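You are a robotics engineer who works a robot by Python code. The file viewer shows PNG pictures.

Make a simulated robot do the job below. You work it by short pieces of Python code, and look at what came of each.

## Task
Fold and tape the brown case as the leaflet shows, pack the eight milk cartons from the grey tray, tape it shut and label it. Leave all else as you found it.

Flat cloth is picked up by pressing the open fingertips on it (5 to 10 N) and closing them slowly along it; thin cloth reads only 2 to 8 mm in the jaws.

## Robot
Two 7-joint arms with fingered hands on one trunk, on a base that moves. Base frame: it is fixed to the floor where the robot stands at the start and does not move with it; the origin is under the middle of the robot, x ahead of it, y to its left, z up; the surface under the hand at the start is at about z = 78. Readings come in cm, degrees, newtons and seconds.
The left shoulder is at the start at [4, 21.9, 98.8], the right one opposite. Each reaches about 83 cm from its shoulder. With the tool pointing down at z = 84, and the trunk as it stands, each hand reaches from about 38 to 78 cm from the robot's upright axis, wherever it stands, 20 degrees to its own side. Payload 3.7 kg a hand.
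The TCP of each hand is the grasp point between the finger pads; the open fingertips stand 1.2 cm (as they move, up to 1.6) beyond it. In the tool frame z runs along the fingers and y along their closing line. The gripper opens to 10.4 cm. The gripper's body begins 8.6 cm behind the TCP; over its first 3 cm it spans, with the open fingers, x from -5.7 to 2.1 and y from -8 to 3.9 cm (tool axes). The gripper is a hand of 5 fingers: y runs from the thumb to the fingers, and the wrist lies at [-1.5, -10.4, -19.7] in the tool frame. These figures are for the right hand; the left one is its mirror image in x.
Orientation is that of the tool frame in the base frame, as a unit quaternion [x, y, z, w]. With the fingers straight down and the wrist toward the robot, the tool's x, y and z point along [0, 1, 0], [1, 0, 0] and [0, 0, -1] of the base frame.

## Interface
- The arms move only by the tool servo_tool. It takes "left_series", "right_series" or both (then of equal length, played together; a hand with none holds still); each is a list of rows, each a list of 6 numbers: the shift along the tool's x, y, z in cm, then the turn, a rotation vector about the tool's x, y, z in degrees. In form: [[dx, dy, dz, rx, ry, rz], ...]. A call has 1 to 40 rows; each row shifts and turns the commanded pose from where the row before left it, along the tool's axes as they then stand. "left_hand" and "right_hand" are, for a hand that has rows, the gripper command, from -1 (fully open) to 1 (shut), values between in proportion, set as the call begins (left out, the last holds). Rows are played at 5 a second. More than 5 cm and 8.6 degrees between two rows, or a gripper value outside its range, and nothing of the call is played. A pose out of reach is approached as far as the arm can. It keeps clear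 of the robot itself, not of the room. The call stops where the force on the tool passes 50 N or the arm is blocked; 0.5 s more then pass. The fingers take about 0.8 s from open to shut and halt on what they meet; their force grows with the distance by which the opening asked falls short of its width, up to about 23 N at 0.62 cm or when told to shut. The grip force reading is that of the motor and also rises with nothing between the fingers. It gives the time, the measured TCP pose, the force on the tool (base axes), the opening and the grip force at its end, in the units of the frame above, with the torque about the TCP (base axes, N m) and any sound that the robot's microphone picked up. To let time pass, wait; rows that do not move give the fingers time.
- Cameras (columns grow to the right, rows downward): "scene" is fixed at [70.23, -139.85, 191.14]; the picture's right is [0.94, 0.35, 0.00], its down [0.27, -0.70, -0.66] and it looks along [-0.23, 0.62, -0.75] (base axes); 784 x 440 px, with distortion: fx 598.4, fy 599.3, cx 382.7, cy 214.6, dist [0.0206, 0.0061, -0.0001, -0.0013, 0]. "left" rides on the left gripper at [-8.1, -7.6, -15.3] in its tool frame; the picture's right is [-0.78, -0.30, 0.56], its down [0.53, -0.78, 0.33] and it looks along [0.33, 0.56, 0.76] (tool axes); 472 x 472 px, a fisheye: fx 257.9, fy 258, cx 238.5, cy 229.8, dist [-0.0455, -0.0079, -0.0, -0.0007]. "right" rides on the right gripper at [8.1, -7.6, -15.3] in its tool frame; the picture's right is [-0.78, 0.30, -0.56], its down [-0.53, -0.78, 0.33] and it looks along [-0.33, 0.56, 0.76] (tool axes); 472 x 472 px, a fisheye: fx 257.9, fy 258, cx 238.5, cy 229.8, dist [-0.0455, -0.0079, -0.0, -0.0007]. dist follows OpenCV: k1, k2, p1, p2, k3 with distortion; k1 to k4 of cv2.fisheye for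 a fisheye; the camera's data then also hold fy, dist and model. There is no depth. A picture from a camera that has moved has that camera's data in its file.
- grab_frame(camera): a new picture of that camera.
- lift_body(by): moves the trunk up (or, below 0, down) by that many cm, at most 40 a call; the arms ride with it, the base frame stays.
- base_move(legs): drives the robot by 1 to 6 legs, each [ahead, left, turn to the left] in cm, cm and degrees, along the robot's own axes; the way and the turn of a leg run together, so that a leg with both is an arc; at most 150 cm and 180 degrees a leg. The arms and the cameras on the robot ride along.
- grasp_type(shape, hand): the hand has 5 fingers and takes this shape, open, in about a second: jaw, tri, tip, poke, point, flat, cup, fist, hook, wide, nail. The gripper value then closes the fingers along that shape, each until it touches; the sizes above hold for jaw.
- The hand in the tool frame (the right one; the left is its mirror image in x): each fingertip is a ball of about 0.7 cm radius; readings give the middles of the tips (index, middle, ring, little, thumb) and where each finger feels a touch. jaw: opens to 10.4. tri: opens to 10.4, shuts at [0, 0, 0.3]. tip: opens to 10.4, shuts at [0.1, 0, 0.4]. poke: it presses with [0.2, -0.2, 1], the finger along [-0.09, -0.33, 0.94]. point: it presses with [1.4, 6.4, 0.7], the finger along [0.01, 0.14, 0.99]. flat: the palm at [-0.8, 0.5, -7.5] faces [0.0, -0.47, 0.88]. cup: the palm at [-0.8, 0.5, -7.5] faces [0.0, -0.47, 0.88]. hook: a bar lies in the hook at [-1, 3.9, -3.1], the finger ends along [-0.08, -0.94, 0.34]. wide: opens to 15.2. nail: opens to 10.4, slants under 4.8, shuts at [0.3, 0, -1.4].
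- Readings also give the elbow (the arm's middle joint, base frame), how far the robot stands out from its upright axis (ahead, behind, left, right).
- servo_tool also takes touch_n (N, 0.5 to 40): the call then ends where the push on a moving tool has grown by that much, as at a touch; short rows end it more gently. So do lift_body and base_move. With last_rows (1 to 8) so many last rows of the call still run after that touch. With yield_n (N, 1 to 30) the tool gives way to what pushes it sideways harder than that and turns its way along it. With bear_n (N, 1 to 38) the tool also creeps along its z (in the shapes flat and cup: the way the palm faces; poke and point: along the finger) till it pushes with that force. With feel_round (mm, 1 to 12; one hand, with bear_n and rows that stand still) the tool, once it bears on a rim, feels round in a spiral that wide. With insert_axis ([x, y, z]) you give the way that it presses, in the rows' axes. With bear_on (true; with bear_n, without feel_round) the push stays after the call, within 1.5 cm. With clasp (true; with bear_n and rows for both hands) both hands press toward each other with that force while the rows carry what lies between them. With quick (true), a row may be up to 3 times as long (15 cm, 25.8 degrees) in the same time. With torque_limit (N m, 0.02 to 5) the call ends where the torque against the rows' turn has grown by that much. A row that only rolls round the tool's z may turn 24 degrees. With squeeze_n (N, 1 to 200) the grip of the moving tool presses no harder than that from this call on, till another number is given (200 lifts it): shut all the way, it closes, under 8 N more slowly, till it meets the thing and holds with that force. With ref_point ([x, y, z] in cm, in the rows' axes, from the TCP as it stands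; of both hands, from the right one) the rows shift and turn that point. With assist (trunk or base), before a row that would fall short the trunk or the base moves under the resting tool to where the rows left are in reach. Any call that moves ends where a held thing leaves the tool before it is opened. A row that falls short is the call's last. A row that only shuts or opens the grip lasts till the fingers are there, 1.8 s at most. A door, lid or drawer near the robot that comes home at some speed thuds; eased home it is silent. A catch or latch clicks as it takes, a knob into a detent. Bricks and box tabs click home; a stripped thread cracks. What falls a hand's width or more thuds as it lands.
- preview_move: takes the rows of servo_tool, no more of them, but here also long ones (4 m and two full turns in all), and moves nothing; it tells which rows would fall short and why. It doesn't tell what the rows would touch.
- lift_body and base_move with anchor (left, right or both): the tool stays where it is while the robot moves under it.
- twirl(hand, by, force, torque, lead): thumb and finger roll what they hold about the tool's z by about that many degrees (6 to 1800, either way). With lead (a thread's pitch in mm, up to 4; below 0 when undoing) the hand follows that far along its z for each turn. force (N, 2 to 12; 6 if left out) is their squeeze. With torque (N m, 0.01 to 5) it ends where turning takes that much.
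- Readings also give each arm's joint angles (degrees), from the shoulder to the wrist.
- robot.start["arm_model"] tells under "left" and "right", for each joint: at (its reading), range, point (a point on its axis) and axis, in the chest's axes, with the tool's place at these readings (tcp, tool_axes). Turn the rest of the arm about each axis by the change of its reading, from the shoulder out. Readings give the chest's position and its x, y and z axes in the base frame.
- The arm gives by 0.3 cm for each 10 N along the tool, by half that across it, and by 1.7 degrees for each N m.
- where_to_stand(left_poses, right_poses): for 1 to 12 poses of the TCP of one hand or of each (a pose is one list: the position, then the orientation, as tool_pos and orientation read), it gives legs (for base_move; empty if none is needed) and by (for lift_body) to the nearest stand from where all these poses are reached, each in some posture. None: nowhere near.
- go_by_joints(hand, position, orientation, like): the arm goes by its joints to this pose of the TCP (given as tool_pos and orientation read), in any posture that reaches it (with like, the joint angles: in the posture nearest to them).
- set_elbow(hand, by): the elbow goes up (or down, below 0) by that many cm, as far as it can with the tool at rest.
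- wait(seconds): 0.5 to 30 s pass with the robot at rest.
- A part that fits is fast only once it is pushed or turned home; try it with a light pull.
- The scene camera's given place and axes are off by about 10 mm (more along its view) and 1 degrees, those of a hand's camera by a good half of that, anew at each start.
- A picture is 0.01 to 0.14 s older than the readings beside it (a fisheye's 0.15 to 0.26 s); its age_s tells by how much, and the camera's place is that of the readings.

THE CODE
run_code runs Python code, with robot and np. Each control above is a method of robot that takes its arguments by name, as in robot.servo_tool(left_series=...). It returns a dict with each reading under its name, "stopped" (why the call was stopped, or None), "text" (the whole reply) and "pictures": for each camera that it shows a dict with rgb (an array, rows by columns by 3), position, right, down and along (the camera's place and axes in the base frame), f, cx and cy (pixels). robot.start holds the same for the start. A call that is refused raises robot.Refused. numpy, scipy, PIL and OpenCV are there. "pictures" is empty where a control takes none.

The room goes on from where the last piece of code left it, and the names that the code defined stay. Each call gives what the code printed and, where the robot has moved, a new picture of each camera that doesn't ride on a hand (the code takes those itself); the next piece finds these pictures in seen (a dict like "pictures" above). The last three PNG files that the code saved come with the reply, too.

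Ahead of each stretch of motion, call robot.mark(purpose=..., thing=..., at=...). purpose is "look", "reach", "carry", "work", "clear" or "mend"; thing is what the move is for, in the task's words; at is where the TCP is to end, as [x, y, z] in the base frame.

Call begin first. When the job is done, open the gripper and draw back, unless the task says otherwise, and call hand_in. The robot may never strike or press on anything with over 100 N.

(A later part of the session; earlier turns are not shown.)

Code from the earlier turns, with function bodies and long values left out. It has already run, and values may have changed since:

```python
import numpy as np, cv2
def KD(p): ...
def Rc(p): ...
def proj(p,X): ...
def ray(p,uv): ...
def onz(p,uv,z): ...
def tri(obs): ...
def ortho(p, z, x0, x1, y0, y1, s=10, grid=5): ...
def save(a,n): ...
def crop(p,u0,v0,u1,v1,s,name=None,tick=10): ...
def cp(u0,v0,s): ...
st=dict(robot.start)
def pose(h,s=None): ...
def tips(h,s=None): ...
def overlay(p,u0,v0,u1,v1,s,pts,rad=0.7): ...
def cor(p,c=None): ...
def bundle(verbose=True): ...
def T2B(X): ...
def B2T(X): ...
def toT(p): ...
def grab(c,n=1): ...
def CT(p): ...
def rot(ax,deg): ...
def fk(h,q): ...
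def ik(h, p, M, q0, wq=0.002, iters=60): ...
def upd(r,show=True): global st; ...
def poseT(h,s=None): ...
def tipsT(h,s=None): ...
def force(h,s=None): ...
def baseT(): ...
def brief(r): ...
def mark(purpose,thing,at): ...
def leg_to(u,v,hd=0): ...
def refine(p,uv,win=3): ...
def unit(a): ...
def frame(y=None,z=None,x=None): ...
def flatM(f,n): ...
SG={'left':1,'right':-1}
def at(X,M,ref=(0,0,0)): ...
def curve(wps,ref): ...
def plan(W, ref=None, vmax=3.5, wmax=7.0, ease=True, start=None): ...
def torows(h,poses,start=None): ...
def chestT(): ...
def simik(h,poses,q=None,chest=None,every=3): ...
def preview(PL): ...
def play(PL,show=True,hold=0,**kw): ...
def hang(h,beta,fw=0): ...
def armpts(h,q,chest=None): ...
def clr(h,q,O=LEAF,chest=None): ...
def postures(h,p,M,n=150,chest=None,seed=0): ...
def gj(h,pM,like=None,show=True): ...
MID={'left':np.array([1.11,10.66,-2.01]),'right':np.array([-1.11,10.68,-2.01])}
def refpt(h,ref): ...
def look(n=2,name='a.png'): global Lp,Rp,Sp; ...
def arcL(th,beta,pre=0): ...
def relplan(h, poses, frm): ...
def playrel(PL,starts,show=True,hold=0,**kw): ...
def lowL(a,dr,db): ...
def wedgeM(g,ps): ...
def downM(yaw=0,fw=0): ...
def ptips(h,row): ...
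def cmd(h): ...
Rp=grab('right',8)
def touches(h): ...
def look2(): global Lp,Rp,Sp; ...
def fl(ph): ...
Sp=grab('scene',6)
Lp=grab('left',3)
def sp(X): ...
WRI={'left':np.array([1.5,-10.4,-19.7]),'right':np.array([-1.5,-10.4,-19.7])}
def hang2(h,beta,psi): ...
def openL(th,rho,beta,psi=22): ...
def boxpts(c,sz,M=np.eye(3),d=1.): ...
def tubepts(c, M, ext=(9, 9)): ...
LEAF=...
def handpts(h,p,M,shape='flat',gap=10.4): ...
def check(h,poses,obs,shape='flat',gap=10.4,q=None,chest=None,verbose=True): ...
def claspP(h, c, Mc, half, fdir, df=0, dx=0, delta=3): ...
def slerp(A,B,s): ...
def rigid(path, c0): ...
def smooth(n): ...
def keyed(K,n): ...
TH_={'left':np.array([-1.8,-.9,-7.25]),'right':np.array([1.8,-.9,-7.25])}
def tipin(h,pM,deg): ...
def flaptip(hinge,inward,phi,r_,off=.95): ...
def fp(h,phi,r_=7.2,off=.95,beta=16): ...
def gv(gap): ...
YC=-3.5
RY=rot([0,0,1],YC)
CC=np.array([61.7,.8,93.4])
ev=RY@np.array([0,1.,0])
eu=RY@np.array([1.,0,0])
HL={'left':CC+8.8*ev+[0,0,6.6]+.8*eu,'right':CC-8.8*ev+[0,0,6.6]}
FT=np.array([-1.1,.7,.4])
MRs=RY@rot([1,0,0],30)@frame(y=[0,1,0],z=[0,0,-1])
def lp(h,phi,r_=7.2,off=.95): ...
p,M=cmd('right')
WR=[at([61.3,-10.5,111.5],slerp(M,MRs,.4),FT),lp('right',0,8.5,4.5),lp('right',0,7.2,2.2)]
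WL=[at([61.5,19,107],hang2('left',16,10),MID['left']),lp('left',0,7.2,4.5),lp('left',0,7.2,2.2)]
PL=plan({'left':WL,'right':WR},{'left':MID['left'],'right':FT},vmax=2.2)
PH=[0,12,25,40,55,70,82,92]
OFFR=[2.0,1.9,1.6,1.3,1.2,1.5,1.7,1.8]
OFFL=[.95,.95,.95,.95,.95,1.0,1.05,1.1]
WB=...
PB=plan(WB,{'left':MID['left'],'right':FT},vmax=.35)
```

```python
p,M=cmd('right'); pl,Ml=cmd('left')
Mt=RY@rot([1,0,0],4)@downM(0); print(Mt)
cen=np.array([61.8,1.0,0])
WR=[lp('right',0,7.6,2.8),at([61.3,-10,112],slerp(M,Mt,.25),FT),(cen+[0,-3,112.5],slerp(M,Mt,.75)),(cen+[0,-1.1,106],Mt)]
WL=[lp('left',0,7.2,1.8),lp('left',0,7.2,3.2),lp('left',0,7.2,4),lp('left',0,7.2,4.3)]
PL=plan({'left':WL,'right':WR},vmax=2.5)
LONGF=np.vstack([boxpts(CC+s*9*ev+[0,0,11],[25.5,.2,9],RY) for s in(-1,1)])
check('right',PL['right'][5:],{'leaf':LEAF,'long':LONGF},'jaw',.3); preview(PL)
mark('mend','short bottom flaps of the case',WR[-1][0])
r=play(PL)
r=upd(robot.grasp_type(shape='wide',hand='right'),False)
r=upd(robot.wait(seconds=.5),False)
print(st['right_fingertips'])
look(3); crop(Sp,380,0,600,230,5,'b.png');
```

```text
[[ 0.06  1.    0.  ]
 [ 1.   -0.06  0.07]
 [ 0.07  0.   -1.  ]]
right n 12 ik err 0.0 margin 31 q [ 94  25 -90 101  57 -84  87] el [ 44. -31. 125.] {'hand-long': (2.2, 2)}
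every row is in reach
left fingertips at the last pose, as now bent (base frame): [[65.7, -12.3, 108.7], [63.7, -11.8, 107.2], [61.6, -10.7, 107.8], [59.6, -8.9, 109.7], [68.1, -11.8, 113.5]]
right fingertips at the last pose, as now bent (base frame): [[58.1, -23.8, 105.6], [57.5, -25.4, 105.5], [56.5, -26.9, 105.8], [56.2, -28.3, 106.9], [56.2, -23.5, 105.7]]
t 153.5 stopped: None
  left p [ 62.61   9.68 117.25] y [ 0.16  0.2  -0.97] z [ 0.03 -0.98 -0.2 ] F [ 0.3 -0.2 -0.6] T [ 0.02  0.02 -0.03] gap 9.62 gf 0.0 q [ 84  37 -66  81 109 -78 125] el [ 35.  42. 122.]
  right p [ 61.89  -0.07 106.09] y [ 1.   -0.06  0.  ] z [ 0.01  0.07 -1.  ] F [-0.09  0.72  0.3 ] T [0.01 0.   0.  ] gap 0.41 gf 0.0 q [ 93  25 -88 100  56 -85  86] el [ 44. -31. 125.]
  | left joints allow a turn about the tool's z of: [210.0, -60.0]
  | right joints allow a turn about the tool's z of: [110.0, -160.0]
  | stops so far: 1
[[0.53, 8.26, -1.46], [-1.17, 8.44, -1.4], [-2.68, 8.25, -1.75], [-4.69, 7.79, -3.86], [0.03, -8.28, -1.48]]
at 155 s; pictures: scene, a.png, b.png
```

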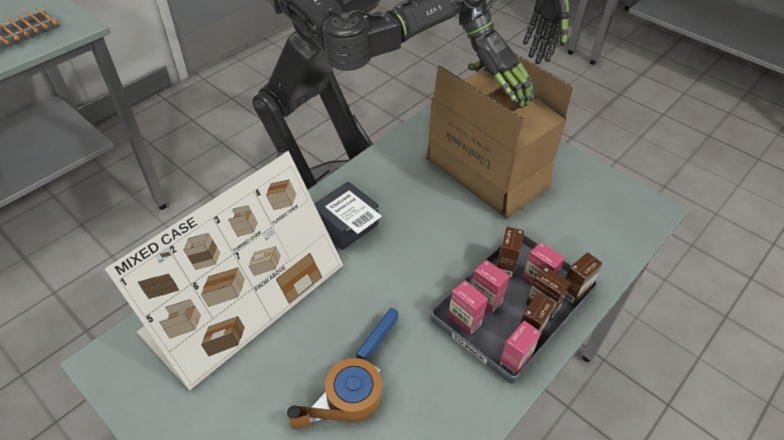

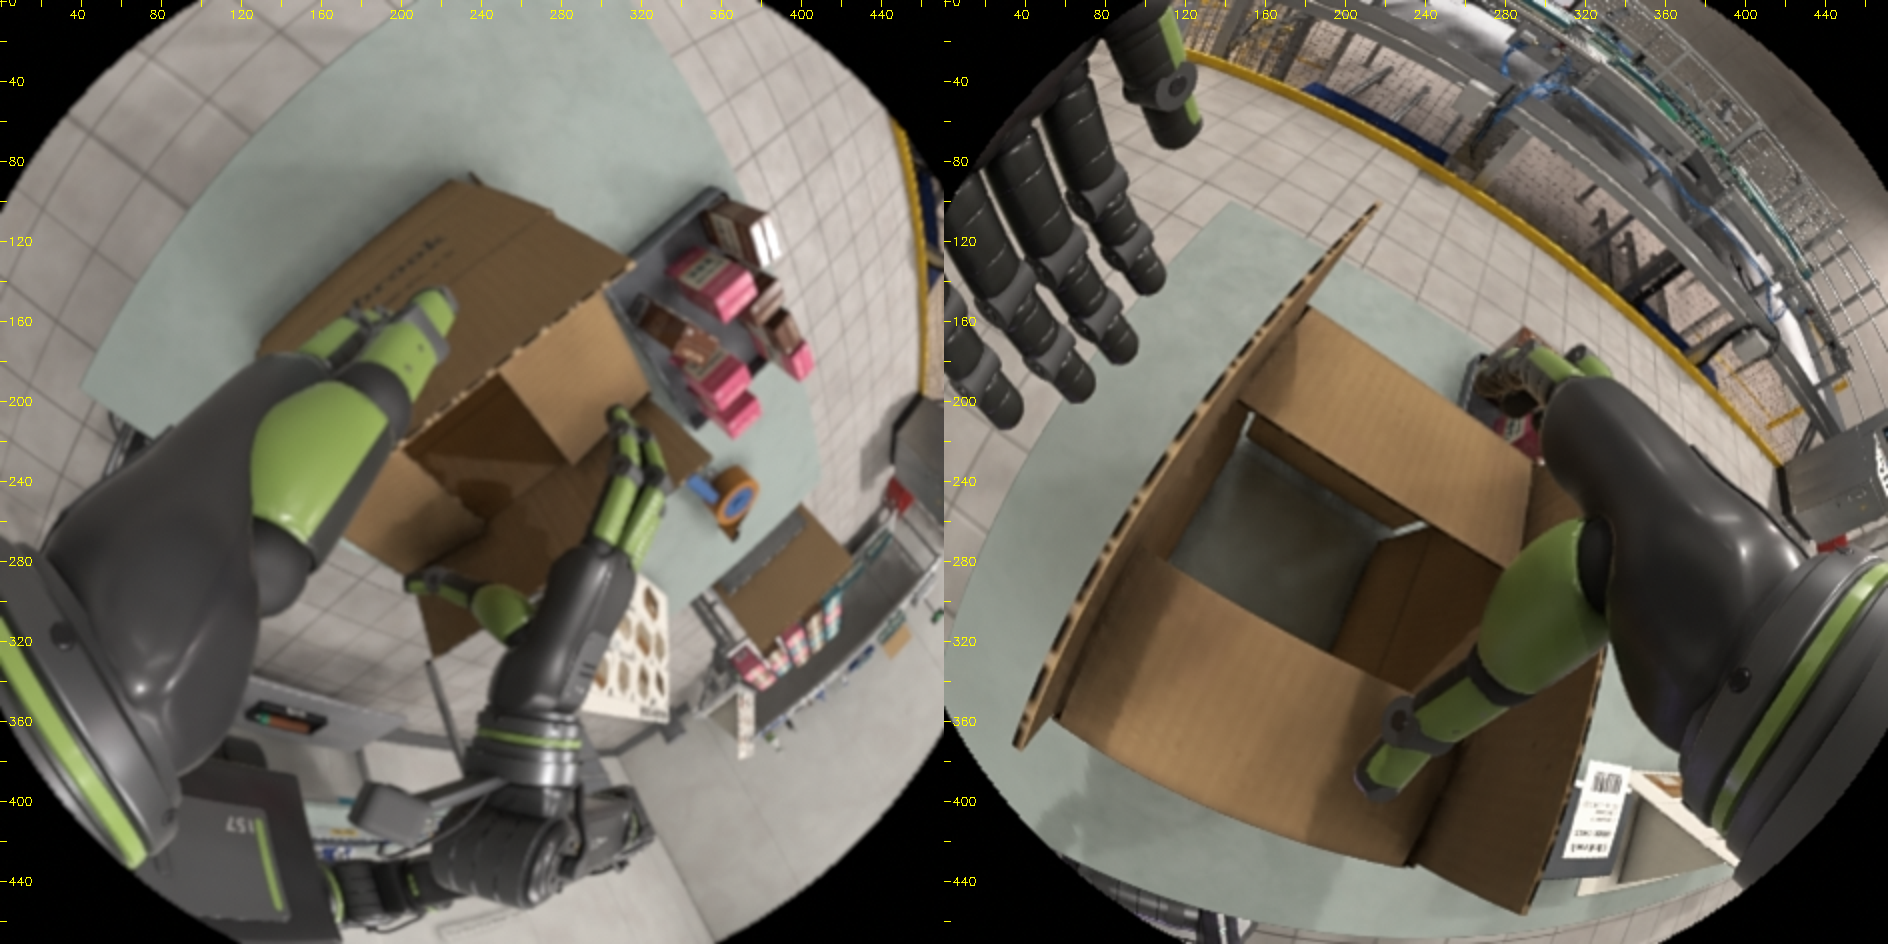

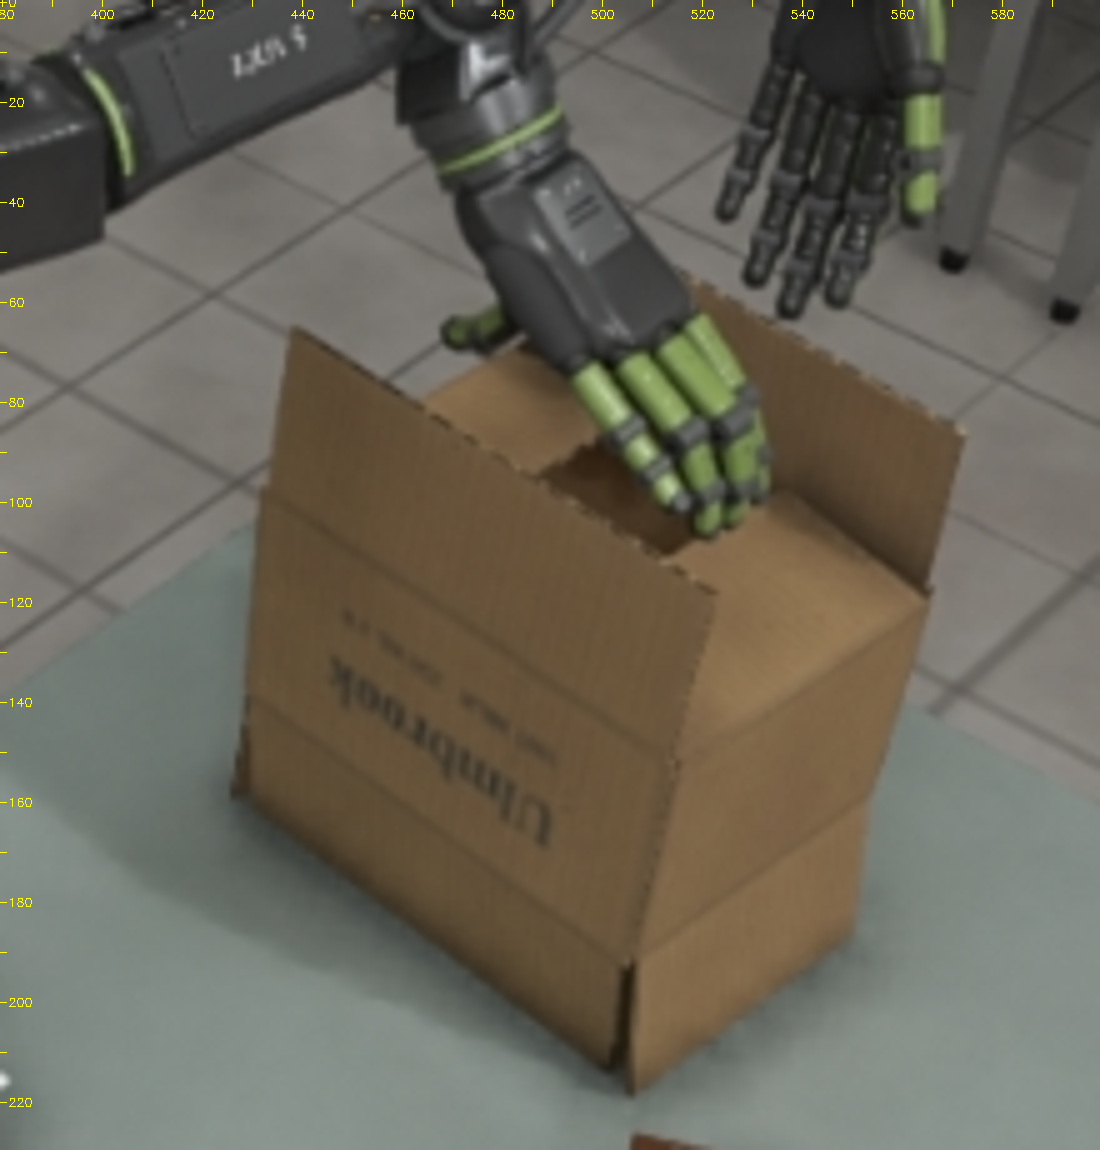

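```python
RT=CT(Rp); Q=onz(RT,[(55,358),(235,432),(183,154)],99.9); print(Q,(Q[1]+Q[2])/2)
cu=float(np.clip((Q[1][0]+Q[2][0])/2,61.3,62.6))
p,M=cmd('right')
mark('work','short bottom flaps of the case',[cu,p[1],94.6])
r=play(plan({'right':[(np.array([cu,p[1],100.5]),M),(np.array([cu,p[1],94.6]),M)]},vmax=1.0),hold=3)
print(touches('right')); Sq=grab('scene',2); Lq=grab('left',2)
r=play(plan({'right':[(np.array([cu,p[1],104]),M)]},vmax=2.),False)
look(3); save(np.hstack([crop(Sq,400,20,590,200,4),crop(Sp,400,20,590,200,4)]),'b.png')
```

```text
[[50.12 11.2  99.9 ]
 [48.42 -6.95 99.9 ]
 [75.86  8.42 99.9 ]] [62.14  0.73 99.9 ]
t 158.6 stopped: None
  left p [ 62.58   9.69 117.27] y [ 0.17  0.2  -0.96] z [ 0.03 -0.98 -0.2 ] F [ 0.45 -0.03  0.4 ] T [-0.01  0.01 -0.01] gap 9.62 gf 0.1 q [ 84  37 -66  80 109 -78 124] el [ 35.  41. 122.]
  right p [62.37 -0.09 94.96] y [ 1.   -0.06  0.01] z [ 0.01  0.07 -1.  ] F [-2.25 -0.07  8.5 ] T [-0.05 -0.04  0.  ] gap 15.16 gf 0.2 q [ 82  24 -96  97  44 -76  91] el [ 44. -30. 119.]
  | left_mean force: [-0.05, -0.12, 0.12]
  | right_mean force: [-1.79, 0.43, 9.76]
  | right_touch: [-, [-1.46, 8.53, -0.49], -, -, [-0.01, -8.88, -1.07]]
  | right joints allow a turn about the tool's z of: [110.0, -150.0]
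  | stops so far: 1
[None, array([70.78, -2.11, 95.4 ]), None, None, array([53.49,  0.38, 95.97])]
at 160 s; pictures: scene, a.png, b.png
```

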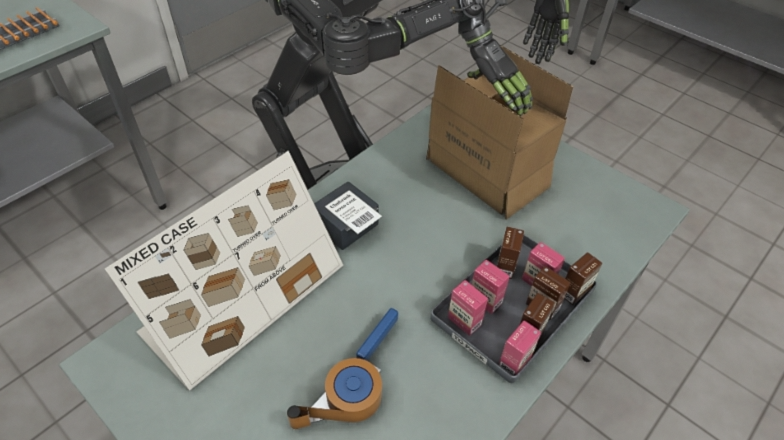

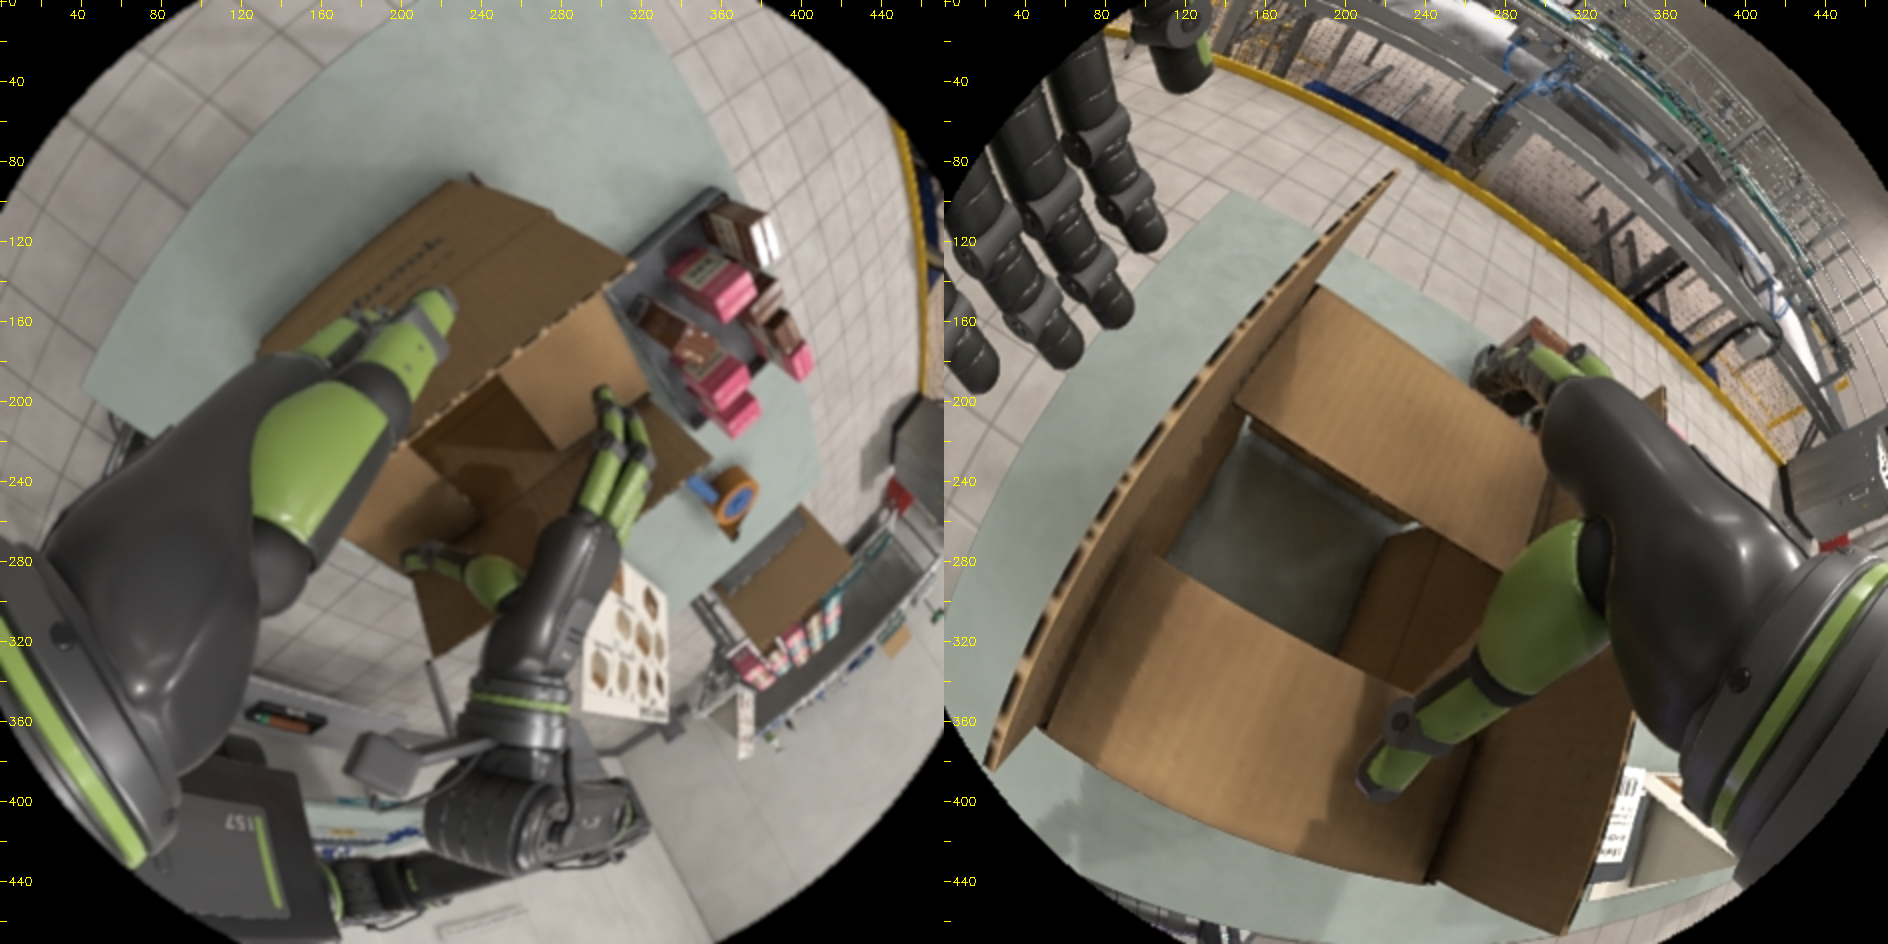

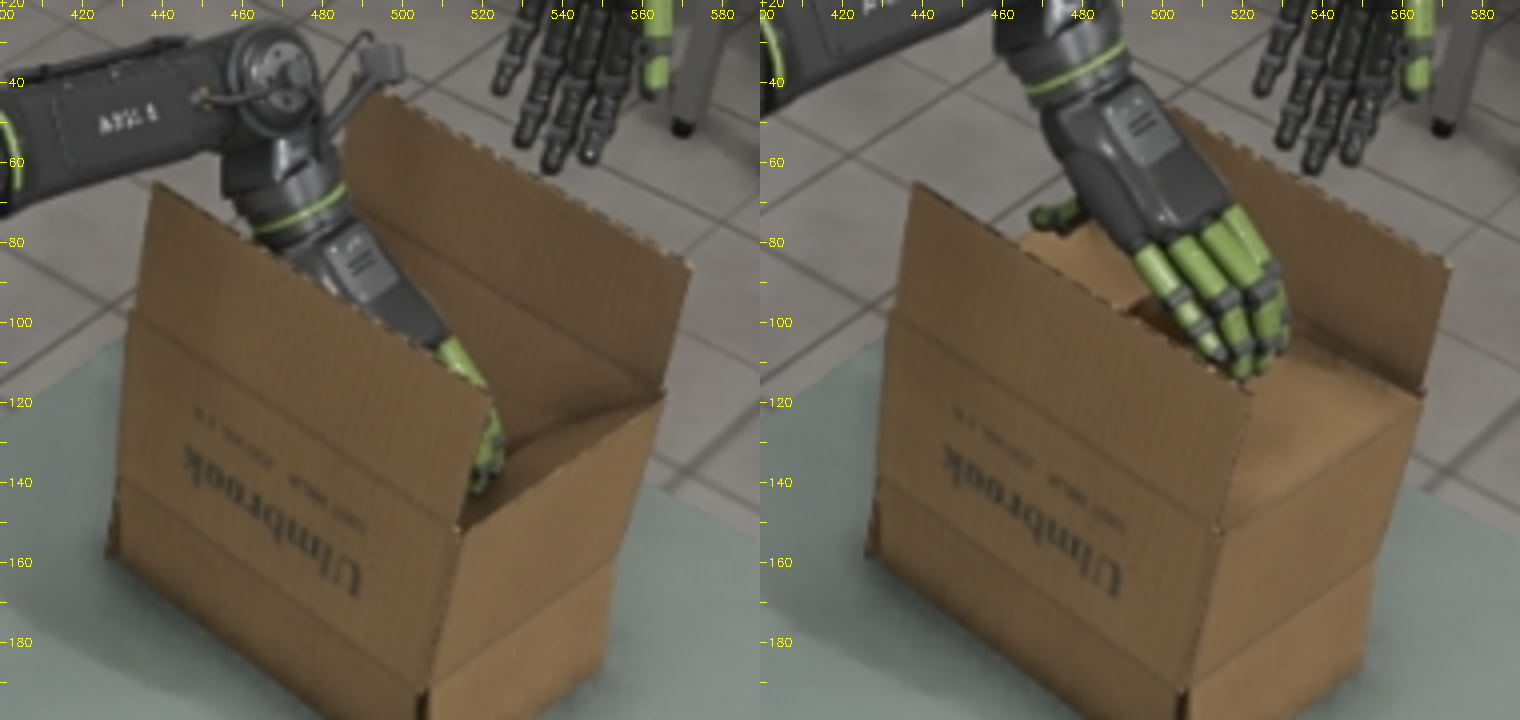

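```python
import inspect
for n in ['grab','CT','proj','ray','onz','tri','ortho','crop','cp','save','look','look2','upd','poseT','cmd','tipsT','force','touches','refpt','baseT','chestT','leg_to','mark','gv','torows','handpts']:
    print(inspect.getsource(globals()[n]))
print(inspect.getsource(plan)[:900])
print(HL,RY,ev,eu,CC,MID,FT,WRI,TH_,MRs)
look(2)
```

```text
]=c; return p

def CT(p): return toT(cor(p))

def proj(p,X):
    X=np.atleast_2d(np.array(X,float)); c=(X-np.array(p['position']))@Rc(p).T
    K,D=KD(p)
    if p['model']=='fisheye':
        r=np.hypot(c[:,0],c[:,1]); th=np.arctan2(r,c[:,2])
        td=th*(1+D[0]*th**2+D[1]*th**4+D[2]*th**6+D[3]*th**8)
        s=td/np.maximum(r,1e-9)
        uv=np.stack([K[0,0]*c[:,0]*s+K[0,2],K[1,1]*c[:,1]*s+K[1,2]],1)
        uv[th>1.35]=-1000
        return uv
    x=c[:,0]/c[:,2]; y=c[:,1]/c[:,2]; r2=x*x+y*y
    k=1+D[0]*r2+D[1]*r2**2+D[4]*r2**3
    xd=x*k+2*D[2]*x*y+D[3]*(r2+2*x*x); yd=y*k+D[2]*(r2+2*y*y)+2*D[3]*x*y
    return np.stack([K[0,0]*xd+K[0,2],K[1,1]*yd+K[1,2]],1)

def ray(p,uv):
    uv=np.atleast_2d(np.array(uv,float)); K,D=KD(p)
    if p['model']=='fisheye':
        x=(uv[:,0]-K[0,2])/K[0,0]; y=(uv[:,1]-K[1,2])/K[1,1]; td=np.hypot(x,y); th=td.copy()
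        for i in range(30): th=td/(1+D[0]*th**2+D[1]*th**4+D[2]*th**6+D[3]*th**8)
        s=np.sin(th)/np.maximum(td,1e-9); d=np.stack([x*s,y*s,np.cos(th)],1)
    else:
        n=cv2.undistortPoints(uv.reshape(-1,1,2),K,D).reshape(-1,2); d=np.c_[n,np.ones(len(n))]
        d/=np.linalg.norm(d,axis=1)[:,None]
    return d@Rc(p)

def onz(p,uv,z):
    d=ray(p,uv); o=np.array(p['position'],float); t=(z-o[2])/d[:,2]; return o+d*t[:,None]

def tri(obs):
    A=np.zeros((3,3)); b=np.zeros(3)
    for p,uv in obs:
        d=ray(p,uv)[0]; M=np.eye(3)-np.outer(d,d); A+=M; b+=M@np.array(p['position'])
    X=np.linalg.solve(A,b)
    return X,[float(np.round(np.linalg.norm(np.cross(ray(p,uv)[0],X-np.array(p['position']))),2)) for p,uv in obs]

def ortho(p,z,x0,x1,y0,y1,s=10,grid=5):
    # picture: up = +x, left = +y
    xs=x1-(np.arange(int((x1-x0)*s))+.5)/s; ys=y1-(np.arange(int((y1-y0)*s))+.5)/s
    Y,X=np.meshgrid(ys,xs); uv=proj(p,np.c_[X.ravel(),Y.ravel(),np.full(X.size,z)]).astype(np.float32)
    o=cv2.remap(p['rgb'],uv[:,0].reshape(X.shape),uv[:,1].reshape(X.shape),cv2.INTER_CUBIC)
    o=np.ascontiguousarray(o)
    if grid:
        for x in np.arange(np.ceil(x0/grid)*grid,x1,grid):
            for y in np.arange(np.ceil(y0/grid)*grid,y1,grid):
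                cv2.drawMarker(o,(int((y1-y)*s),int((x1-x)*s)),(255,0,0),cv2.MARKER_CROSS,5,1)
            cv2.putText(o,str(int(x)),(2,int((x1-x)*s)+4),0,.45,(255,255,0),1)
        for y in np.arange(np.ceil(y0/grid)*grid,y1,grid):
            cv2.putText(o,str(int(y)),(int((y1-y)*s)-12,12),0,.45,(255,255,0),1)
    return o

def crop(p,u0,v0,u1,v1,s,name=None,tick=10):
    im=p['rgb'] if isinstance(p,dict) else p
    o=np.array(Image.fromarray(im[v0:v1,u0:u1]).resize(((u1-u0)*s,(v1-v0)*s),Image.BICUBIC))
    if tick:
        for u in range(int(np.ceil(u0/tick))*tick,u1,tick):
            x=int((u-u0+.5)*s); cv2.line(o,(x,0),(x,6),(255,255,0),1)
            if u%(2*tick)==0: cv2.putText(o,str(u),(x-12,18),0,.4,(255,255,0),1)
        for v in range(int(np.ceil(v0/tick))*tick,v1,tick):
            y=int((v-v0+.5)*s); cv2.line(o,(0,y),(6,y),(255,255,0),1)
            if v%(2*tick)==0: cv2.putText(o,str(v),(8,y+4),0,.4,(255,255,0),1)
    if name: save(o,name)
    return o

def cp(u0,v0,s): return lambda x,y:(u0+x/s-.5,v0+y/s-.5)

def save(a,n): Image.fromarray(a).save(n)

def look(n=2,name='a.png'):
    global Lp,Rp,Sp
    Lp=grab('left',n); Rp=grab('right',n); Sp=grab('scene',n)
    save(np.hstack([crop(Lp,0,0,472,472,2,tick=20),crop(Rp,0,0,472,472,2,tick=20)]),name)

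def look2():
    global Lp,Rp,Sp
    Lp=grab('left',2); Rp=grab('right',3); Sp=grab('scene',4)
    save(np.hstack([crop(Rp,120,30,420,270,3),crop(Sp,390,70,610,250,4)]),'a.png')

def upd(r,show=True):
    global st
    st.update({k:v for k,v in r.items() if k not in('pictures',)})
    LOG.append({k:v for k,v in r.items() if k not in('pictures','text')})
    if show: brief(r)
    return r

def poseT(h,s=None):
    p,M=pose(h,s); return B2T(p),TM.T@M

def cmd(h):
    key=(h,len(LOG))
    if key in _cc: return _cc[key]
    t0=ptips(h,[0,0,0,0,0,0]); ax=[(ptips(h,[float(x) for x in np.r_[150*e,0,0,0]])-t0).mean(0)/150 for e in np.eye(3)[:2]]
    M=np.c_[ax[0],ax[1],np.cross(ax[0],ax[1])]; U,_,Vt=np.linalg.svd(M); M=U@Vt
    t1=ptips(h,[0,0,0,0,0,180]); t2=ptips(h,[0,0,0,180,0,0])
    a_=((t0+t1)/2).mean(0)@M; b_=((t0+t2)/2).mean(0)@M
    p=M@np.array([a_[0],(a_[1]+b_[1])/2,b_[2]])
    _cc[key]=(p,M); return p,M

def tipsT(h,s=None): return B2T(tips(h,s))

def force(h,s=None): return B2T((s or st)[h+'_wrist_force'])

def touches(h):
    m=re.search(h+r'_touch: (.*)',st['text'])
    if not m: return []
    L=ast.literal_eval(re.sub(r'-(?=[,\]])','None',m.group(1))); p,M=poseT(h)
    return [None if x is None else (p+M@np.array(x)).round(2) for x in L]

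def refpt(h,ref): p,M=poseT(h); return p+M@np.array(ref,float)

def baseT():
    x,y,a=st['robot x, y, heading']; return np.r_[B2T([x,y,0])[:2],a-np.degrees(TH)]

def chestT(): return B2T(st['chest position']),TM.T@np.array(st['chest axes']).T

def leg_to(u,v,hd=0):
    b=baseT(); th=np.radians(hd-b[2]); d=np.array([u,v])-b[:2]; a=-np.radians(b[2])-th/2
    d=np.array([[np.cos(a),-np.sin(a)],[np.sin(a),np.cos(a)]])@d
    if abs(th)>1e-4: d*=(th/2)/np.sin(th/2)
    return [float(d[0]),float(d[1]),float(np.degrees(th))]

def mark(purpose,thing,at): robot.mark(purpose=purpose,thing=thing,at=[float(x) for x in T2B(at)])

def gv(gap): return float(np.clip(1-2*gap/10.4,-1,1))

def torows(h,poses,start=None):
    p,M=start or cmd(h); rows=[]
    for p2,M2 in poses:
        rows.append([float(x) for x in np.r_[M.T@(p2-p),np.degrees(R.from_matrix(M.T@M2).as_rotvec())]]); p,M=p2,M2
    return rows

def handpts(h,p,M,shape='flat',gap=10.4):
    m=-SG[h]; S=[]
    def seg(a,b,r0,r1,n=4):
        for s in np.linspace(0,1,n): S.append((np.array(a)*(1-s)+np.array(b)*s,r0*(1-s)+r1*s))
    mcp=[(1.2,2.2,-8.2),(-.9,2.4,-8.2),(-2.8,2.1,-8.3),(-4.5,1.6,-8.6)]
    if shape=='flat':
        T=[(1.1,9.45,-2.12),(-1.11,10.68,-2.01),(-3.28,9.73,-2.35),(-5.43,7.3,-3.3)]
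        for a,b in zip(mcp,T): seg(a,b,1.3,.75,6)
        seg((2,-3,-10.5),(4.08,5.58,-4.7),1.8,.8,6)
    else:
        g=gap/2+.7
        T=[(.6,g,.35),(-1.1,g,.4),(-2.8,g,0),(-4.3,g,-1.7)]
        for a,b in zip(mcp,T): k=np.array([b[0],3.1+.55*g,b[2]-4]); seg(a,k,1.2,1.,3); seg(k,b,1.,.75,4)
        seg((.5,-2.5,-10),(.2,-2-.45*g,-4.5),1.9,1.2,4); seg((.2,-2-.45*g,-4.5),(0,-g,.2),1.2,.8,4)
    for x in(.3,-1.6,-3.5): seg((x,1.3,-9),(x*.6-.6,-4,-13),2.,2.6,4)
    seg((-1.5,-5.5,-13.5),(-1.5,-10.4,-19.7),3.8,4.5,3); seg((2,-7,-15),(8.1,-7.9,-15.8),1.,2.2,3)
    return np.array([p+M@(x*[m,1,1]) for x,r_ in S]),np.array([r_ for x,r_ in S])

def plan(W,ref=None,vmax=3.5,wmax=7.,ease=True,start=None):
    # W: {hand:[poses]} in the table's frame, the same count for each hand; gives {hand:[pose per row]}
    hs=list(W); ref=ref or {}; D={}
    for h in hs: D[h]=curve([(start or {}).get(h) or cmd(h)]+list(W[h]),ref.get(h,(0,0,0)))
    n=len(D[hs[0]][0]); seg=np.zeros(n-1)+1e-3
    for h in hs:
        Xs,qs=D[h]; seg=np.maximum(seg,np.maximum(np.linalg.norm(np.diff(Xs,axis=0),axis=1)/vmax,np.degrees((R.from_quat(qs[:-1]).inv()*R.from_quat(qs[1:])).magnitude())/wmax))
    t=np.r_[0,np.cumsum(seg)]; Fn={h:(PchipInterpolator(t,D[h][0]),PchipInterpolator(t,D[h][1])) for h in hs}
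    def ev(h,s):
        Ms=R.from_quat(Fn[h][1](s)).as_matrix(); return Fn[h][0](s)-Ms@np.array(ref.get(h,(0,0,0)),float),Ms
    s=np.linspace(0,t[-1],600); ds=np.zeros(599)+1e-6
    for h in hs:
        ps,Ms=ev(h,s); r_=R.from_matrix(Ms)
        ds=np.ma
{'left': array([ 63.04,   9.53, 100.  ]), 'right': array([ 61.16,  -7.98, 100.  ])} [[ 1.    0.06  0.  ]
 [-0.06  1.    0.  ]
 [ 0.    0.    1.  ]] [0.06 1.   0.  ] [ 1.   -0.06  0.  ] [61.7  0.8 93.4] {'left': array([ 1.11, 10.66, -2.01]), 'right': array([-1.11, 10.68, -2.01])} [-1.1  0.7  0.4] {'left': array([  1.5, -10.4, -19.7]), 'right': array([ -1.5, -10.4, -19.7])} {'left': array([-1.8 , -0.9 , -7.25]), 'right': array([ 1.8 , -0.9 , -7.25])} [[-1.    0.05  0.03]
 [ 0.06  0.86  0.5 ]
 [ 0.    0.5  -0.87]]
at 160 s; pictures: a.png
```

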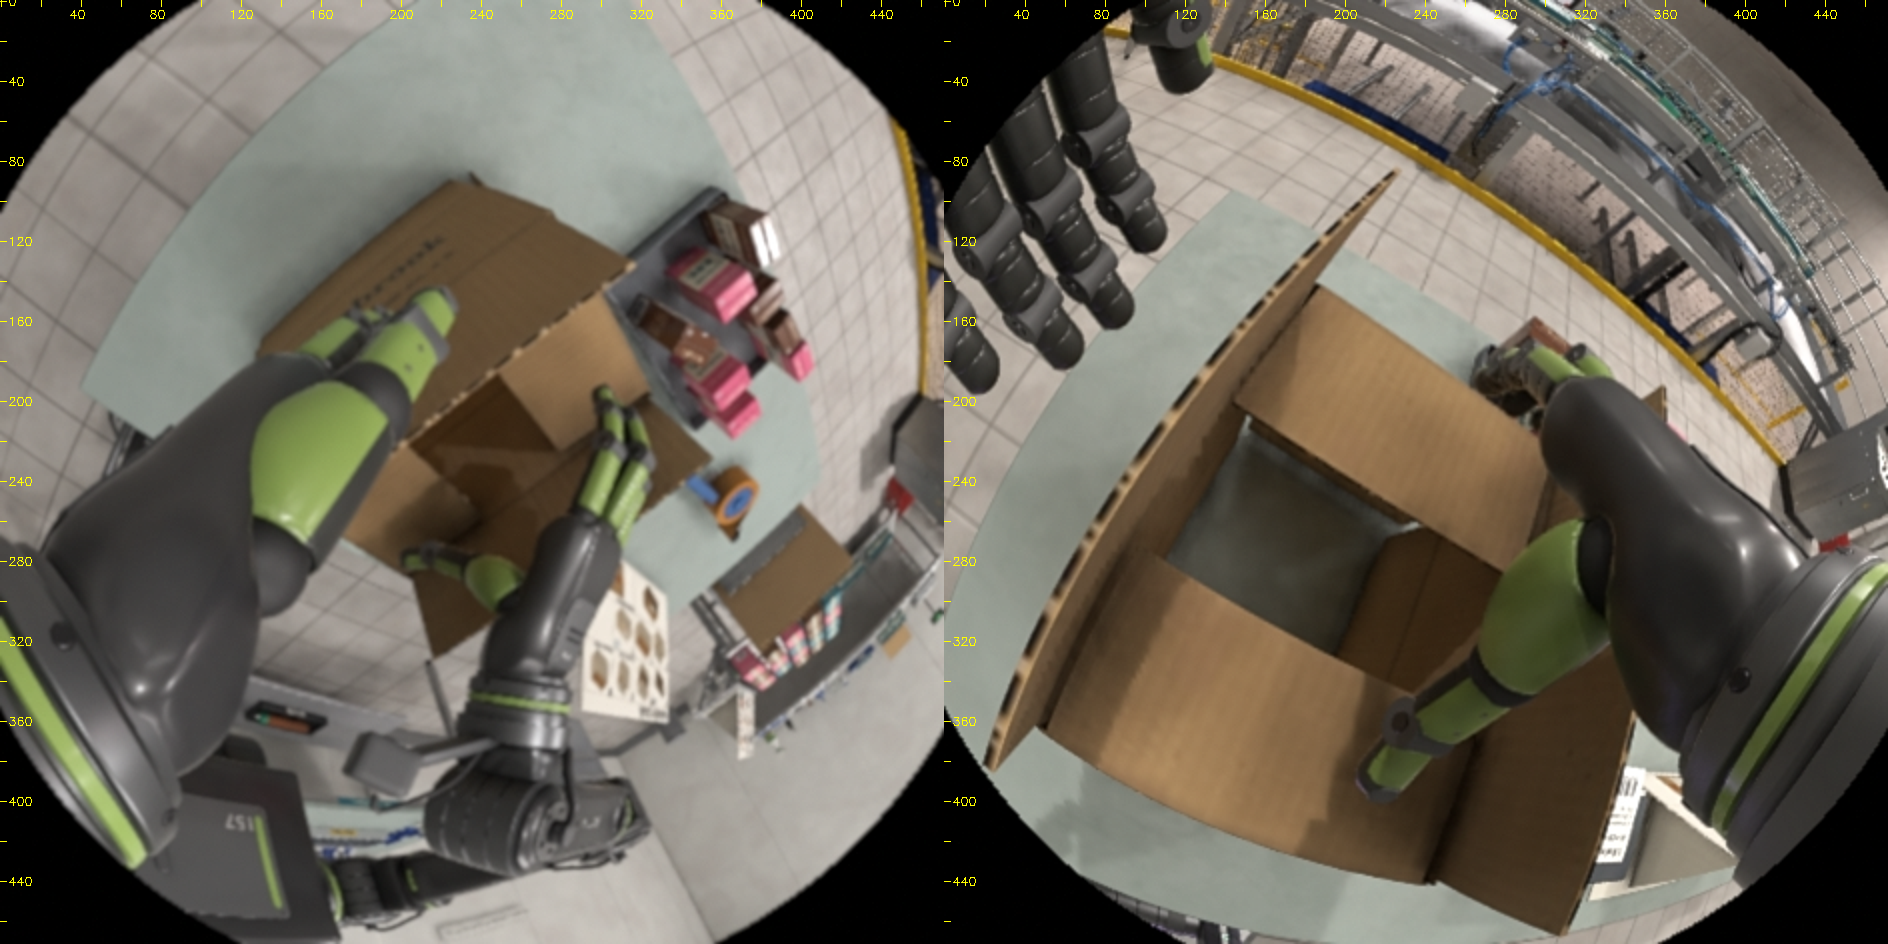

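```python
save(crop(Sp,0,0,784,440,2,tick=20),'b.png')
save(crop(Sp,390,70,610,250,6),'c.png')
print(st['text'])
```

```text
time: 160.4
left_tool_pos: [61.55, -15.25, 117.26]
left_orientation: [0.207, 0.747, -0.629, -0.062]
left_wrist_force: [0.7, -0.3, -0.9]
left_torque: [0.02, 0.03, -0.02]
left_finger_gap: 9.62
left_grip_force: 0.2
left_shape: flat
left_fingertips: [[-1.21, 9.61, -2.45], [1.19, 10.62, -1.87], [3.34, 9.79, -2.4], [5.48, 7.67, -3.62], [-4.01, 5.52, -4.73]]
left_joint angles: [85.3, 37.1, -66.3, 80.3, 110.1, -77.7, 124.5]
left_elbow: [48.48, 24.77, 121.46]
right_tool_pos: [57.12, -24.14, 104.11]
right_orientation: [0.85, 0.527, 0.028, -0.017]
right_wrist_force: [0.4, -0.5, 0.3]
right_torque: [0.0, 0.0, 0.01]
right_finger_gap: 15.16
right_grip_force: 0.0
right_shape: wide
right_fingertips: [[0.53, 8.26, -1.46], [-1.07, 8.39, -1.4], [-2.68, 8.25, -1.75], [-4.69, 7.79, -3.86], [-0.01, -8.31, -1.54]]
right_joint angles: [91.5, 25.0, -90.2, 100.4, 54.6, -83.1, 87.0]
right_elbow: [28.59, -45.29, 123.68]
right joints allow a turn about the tool's z of: [120.0, -160.0]
trunk travel left (down, up): [-47.2, -0.1]
robot x, y, heading: [7.29, -3.47, -18.4]
stands out: [63.6, 29.1, 47.3, 39.2]
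chest position: [7.42, -3.16, 122.95]
chest axes: [[0.949, -0.3152, -0.0035], [0.3152, 0.949, -0.0005], [0.0034, -0.0006, 1.0]]
stops so far: 1
at 160 s; pictures: b.png, c.png
```

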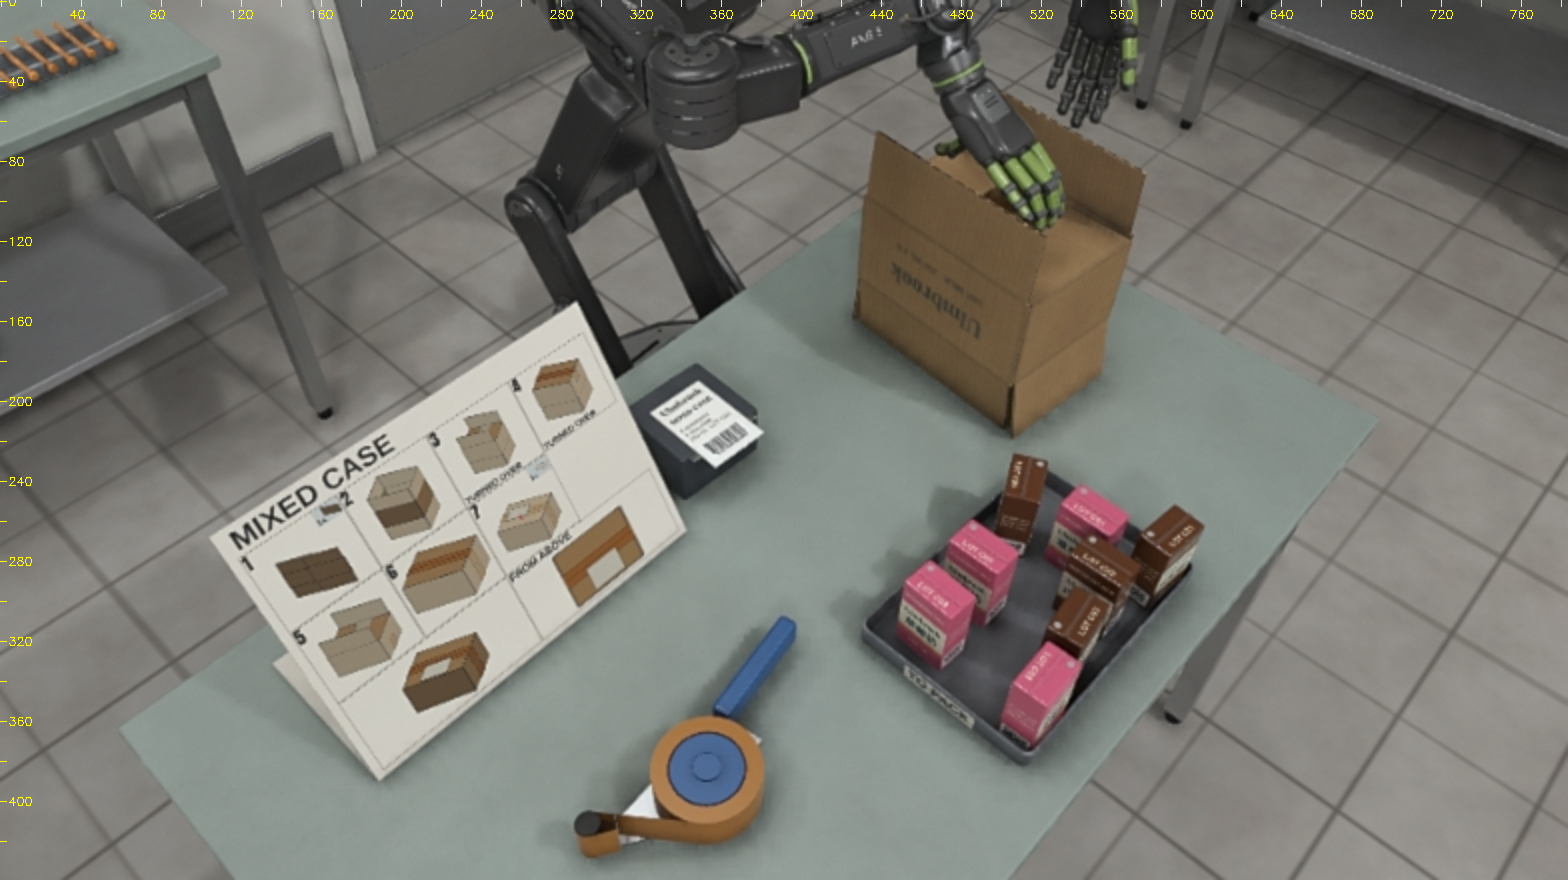

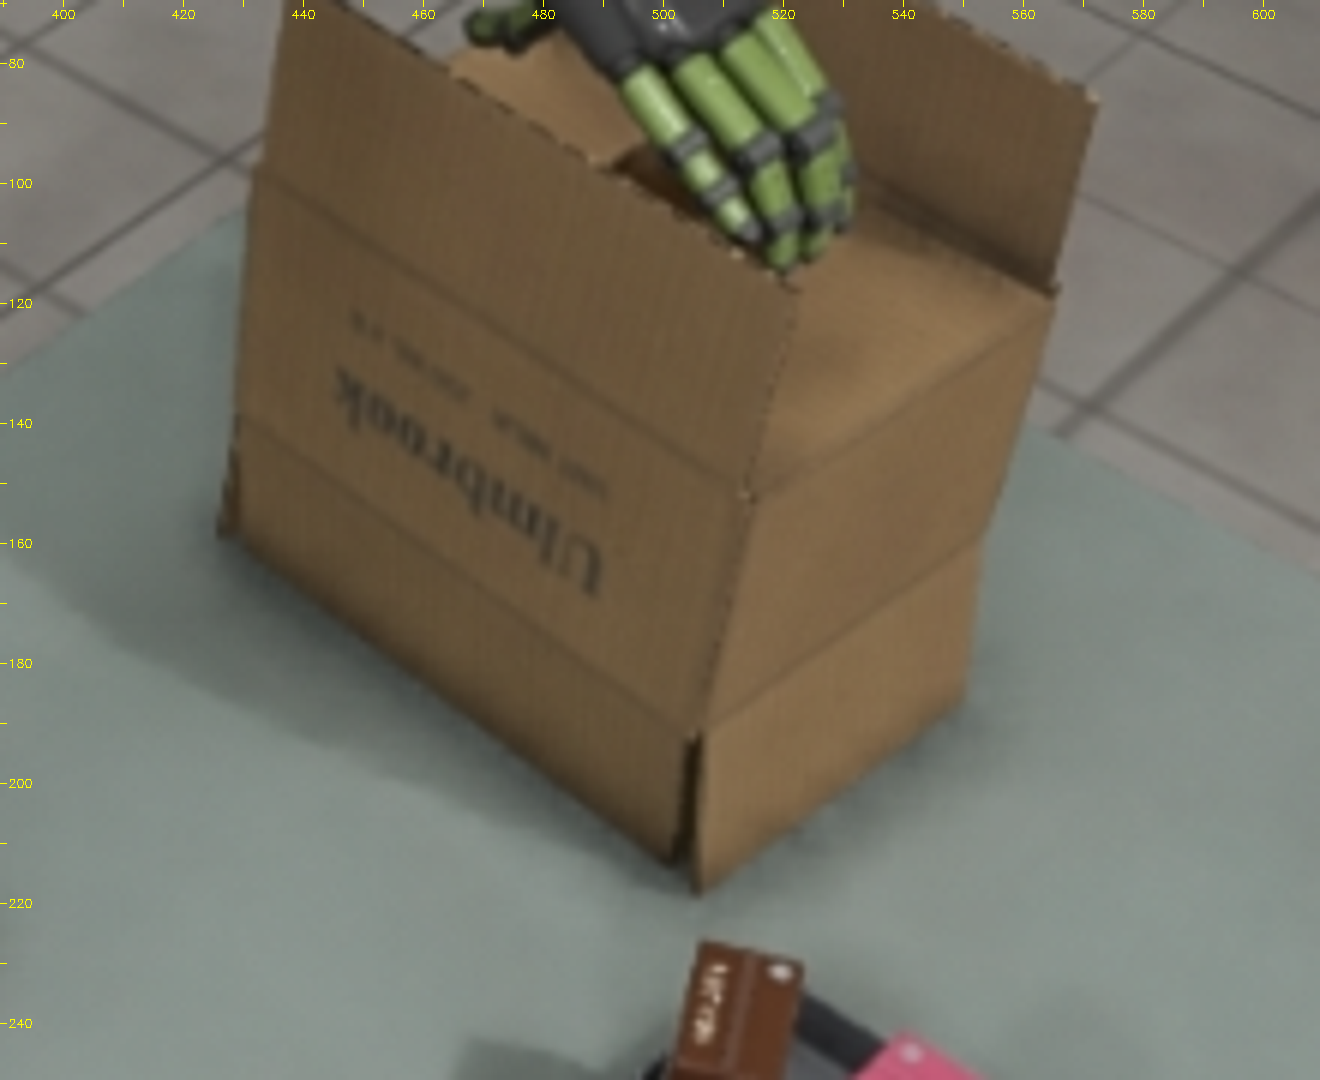

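```python
Lc,Rc_,Sc=CT(Lp),CT(Rp),CT(Sp)
def draw(im,p,X,col,s,u0=0,v0=0,closed=False):
    X=np.array(X,float); 
    if closed: X=np.vstack([X,X[:1]])
    Y=np.vstack([np.linspace(X[i],X[i+1],12) for i in range(len(X)-1)]) if len(X)>1 else X
    uv=proj(p,Y); ok=uv[:,0]>-900; P=((uv[ok]-[u0,v0]+.5)*s).round().astype(np.int32)
    if len(P)>1: cv2.polylines(im,[P],False,col,1,cv2.LINE_AA)
    elif len(P): cv2.circle(im,tuple(int(x) for x in P[0]),3,col,1)
NL,NR,FL,FR=[np.array(x+(99.9,)) for x in[(50.1,11.2),(48.4,-6.95),(75.9,8.4),(74,-9.2)]]
ims=[]
for p in(Lc,Rc_):
    im=crop(p,0,0,472,472,2,tick=20)
    draw(im,p,[NL,FL,FR,NR],(255,0,0),2,closed=True)
    for a,col in((10,(0,255,0)),(0,(255,255,0)),(-10,(0,200,255))):
        t=np.radians(a); e=unit(FL+FR-NL-NR)
        for A,B,s in((NL,NR,1),(FL,FR,-1)):
            d=9*(s*np.cos(t)*e+np.sin(t)*np.array([0,0,1])); w=unit(B-A)*.4
            draw(im,p,[A+w,A+w+d,B-w+d,B-w],col,2)
    ims.append(im)
save(np.hstack(ims),'a.png')
```

```text
at 160 s; pictures: a.png
```

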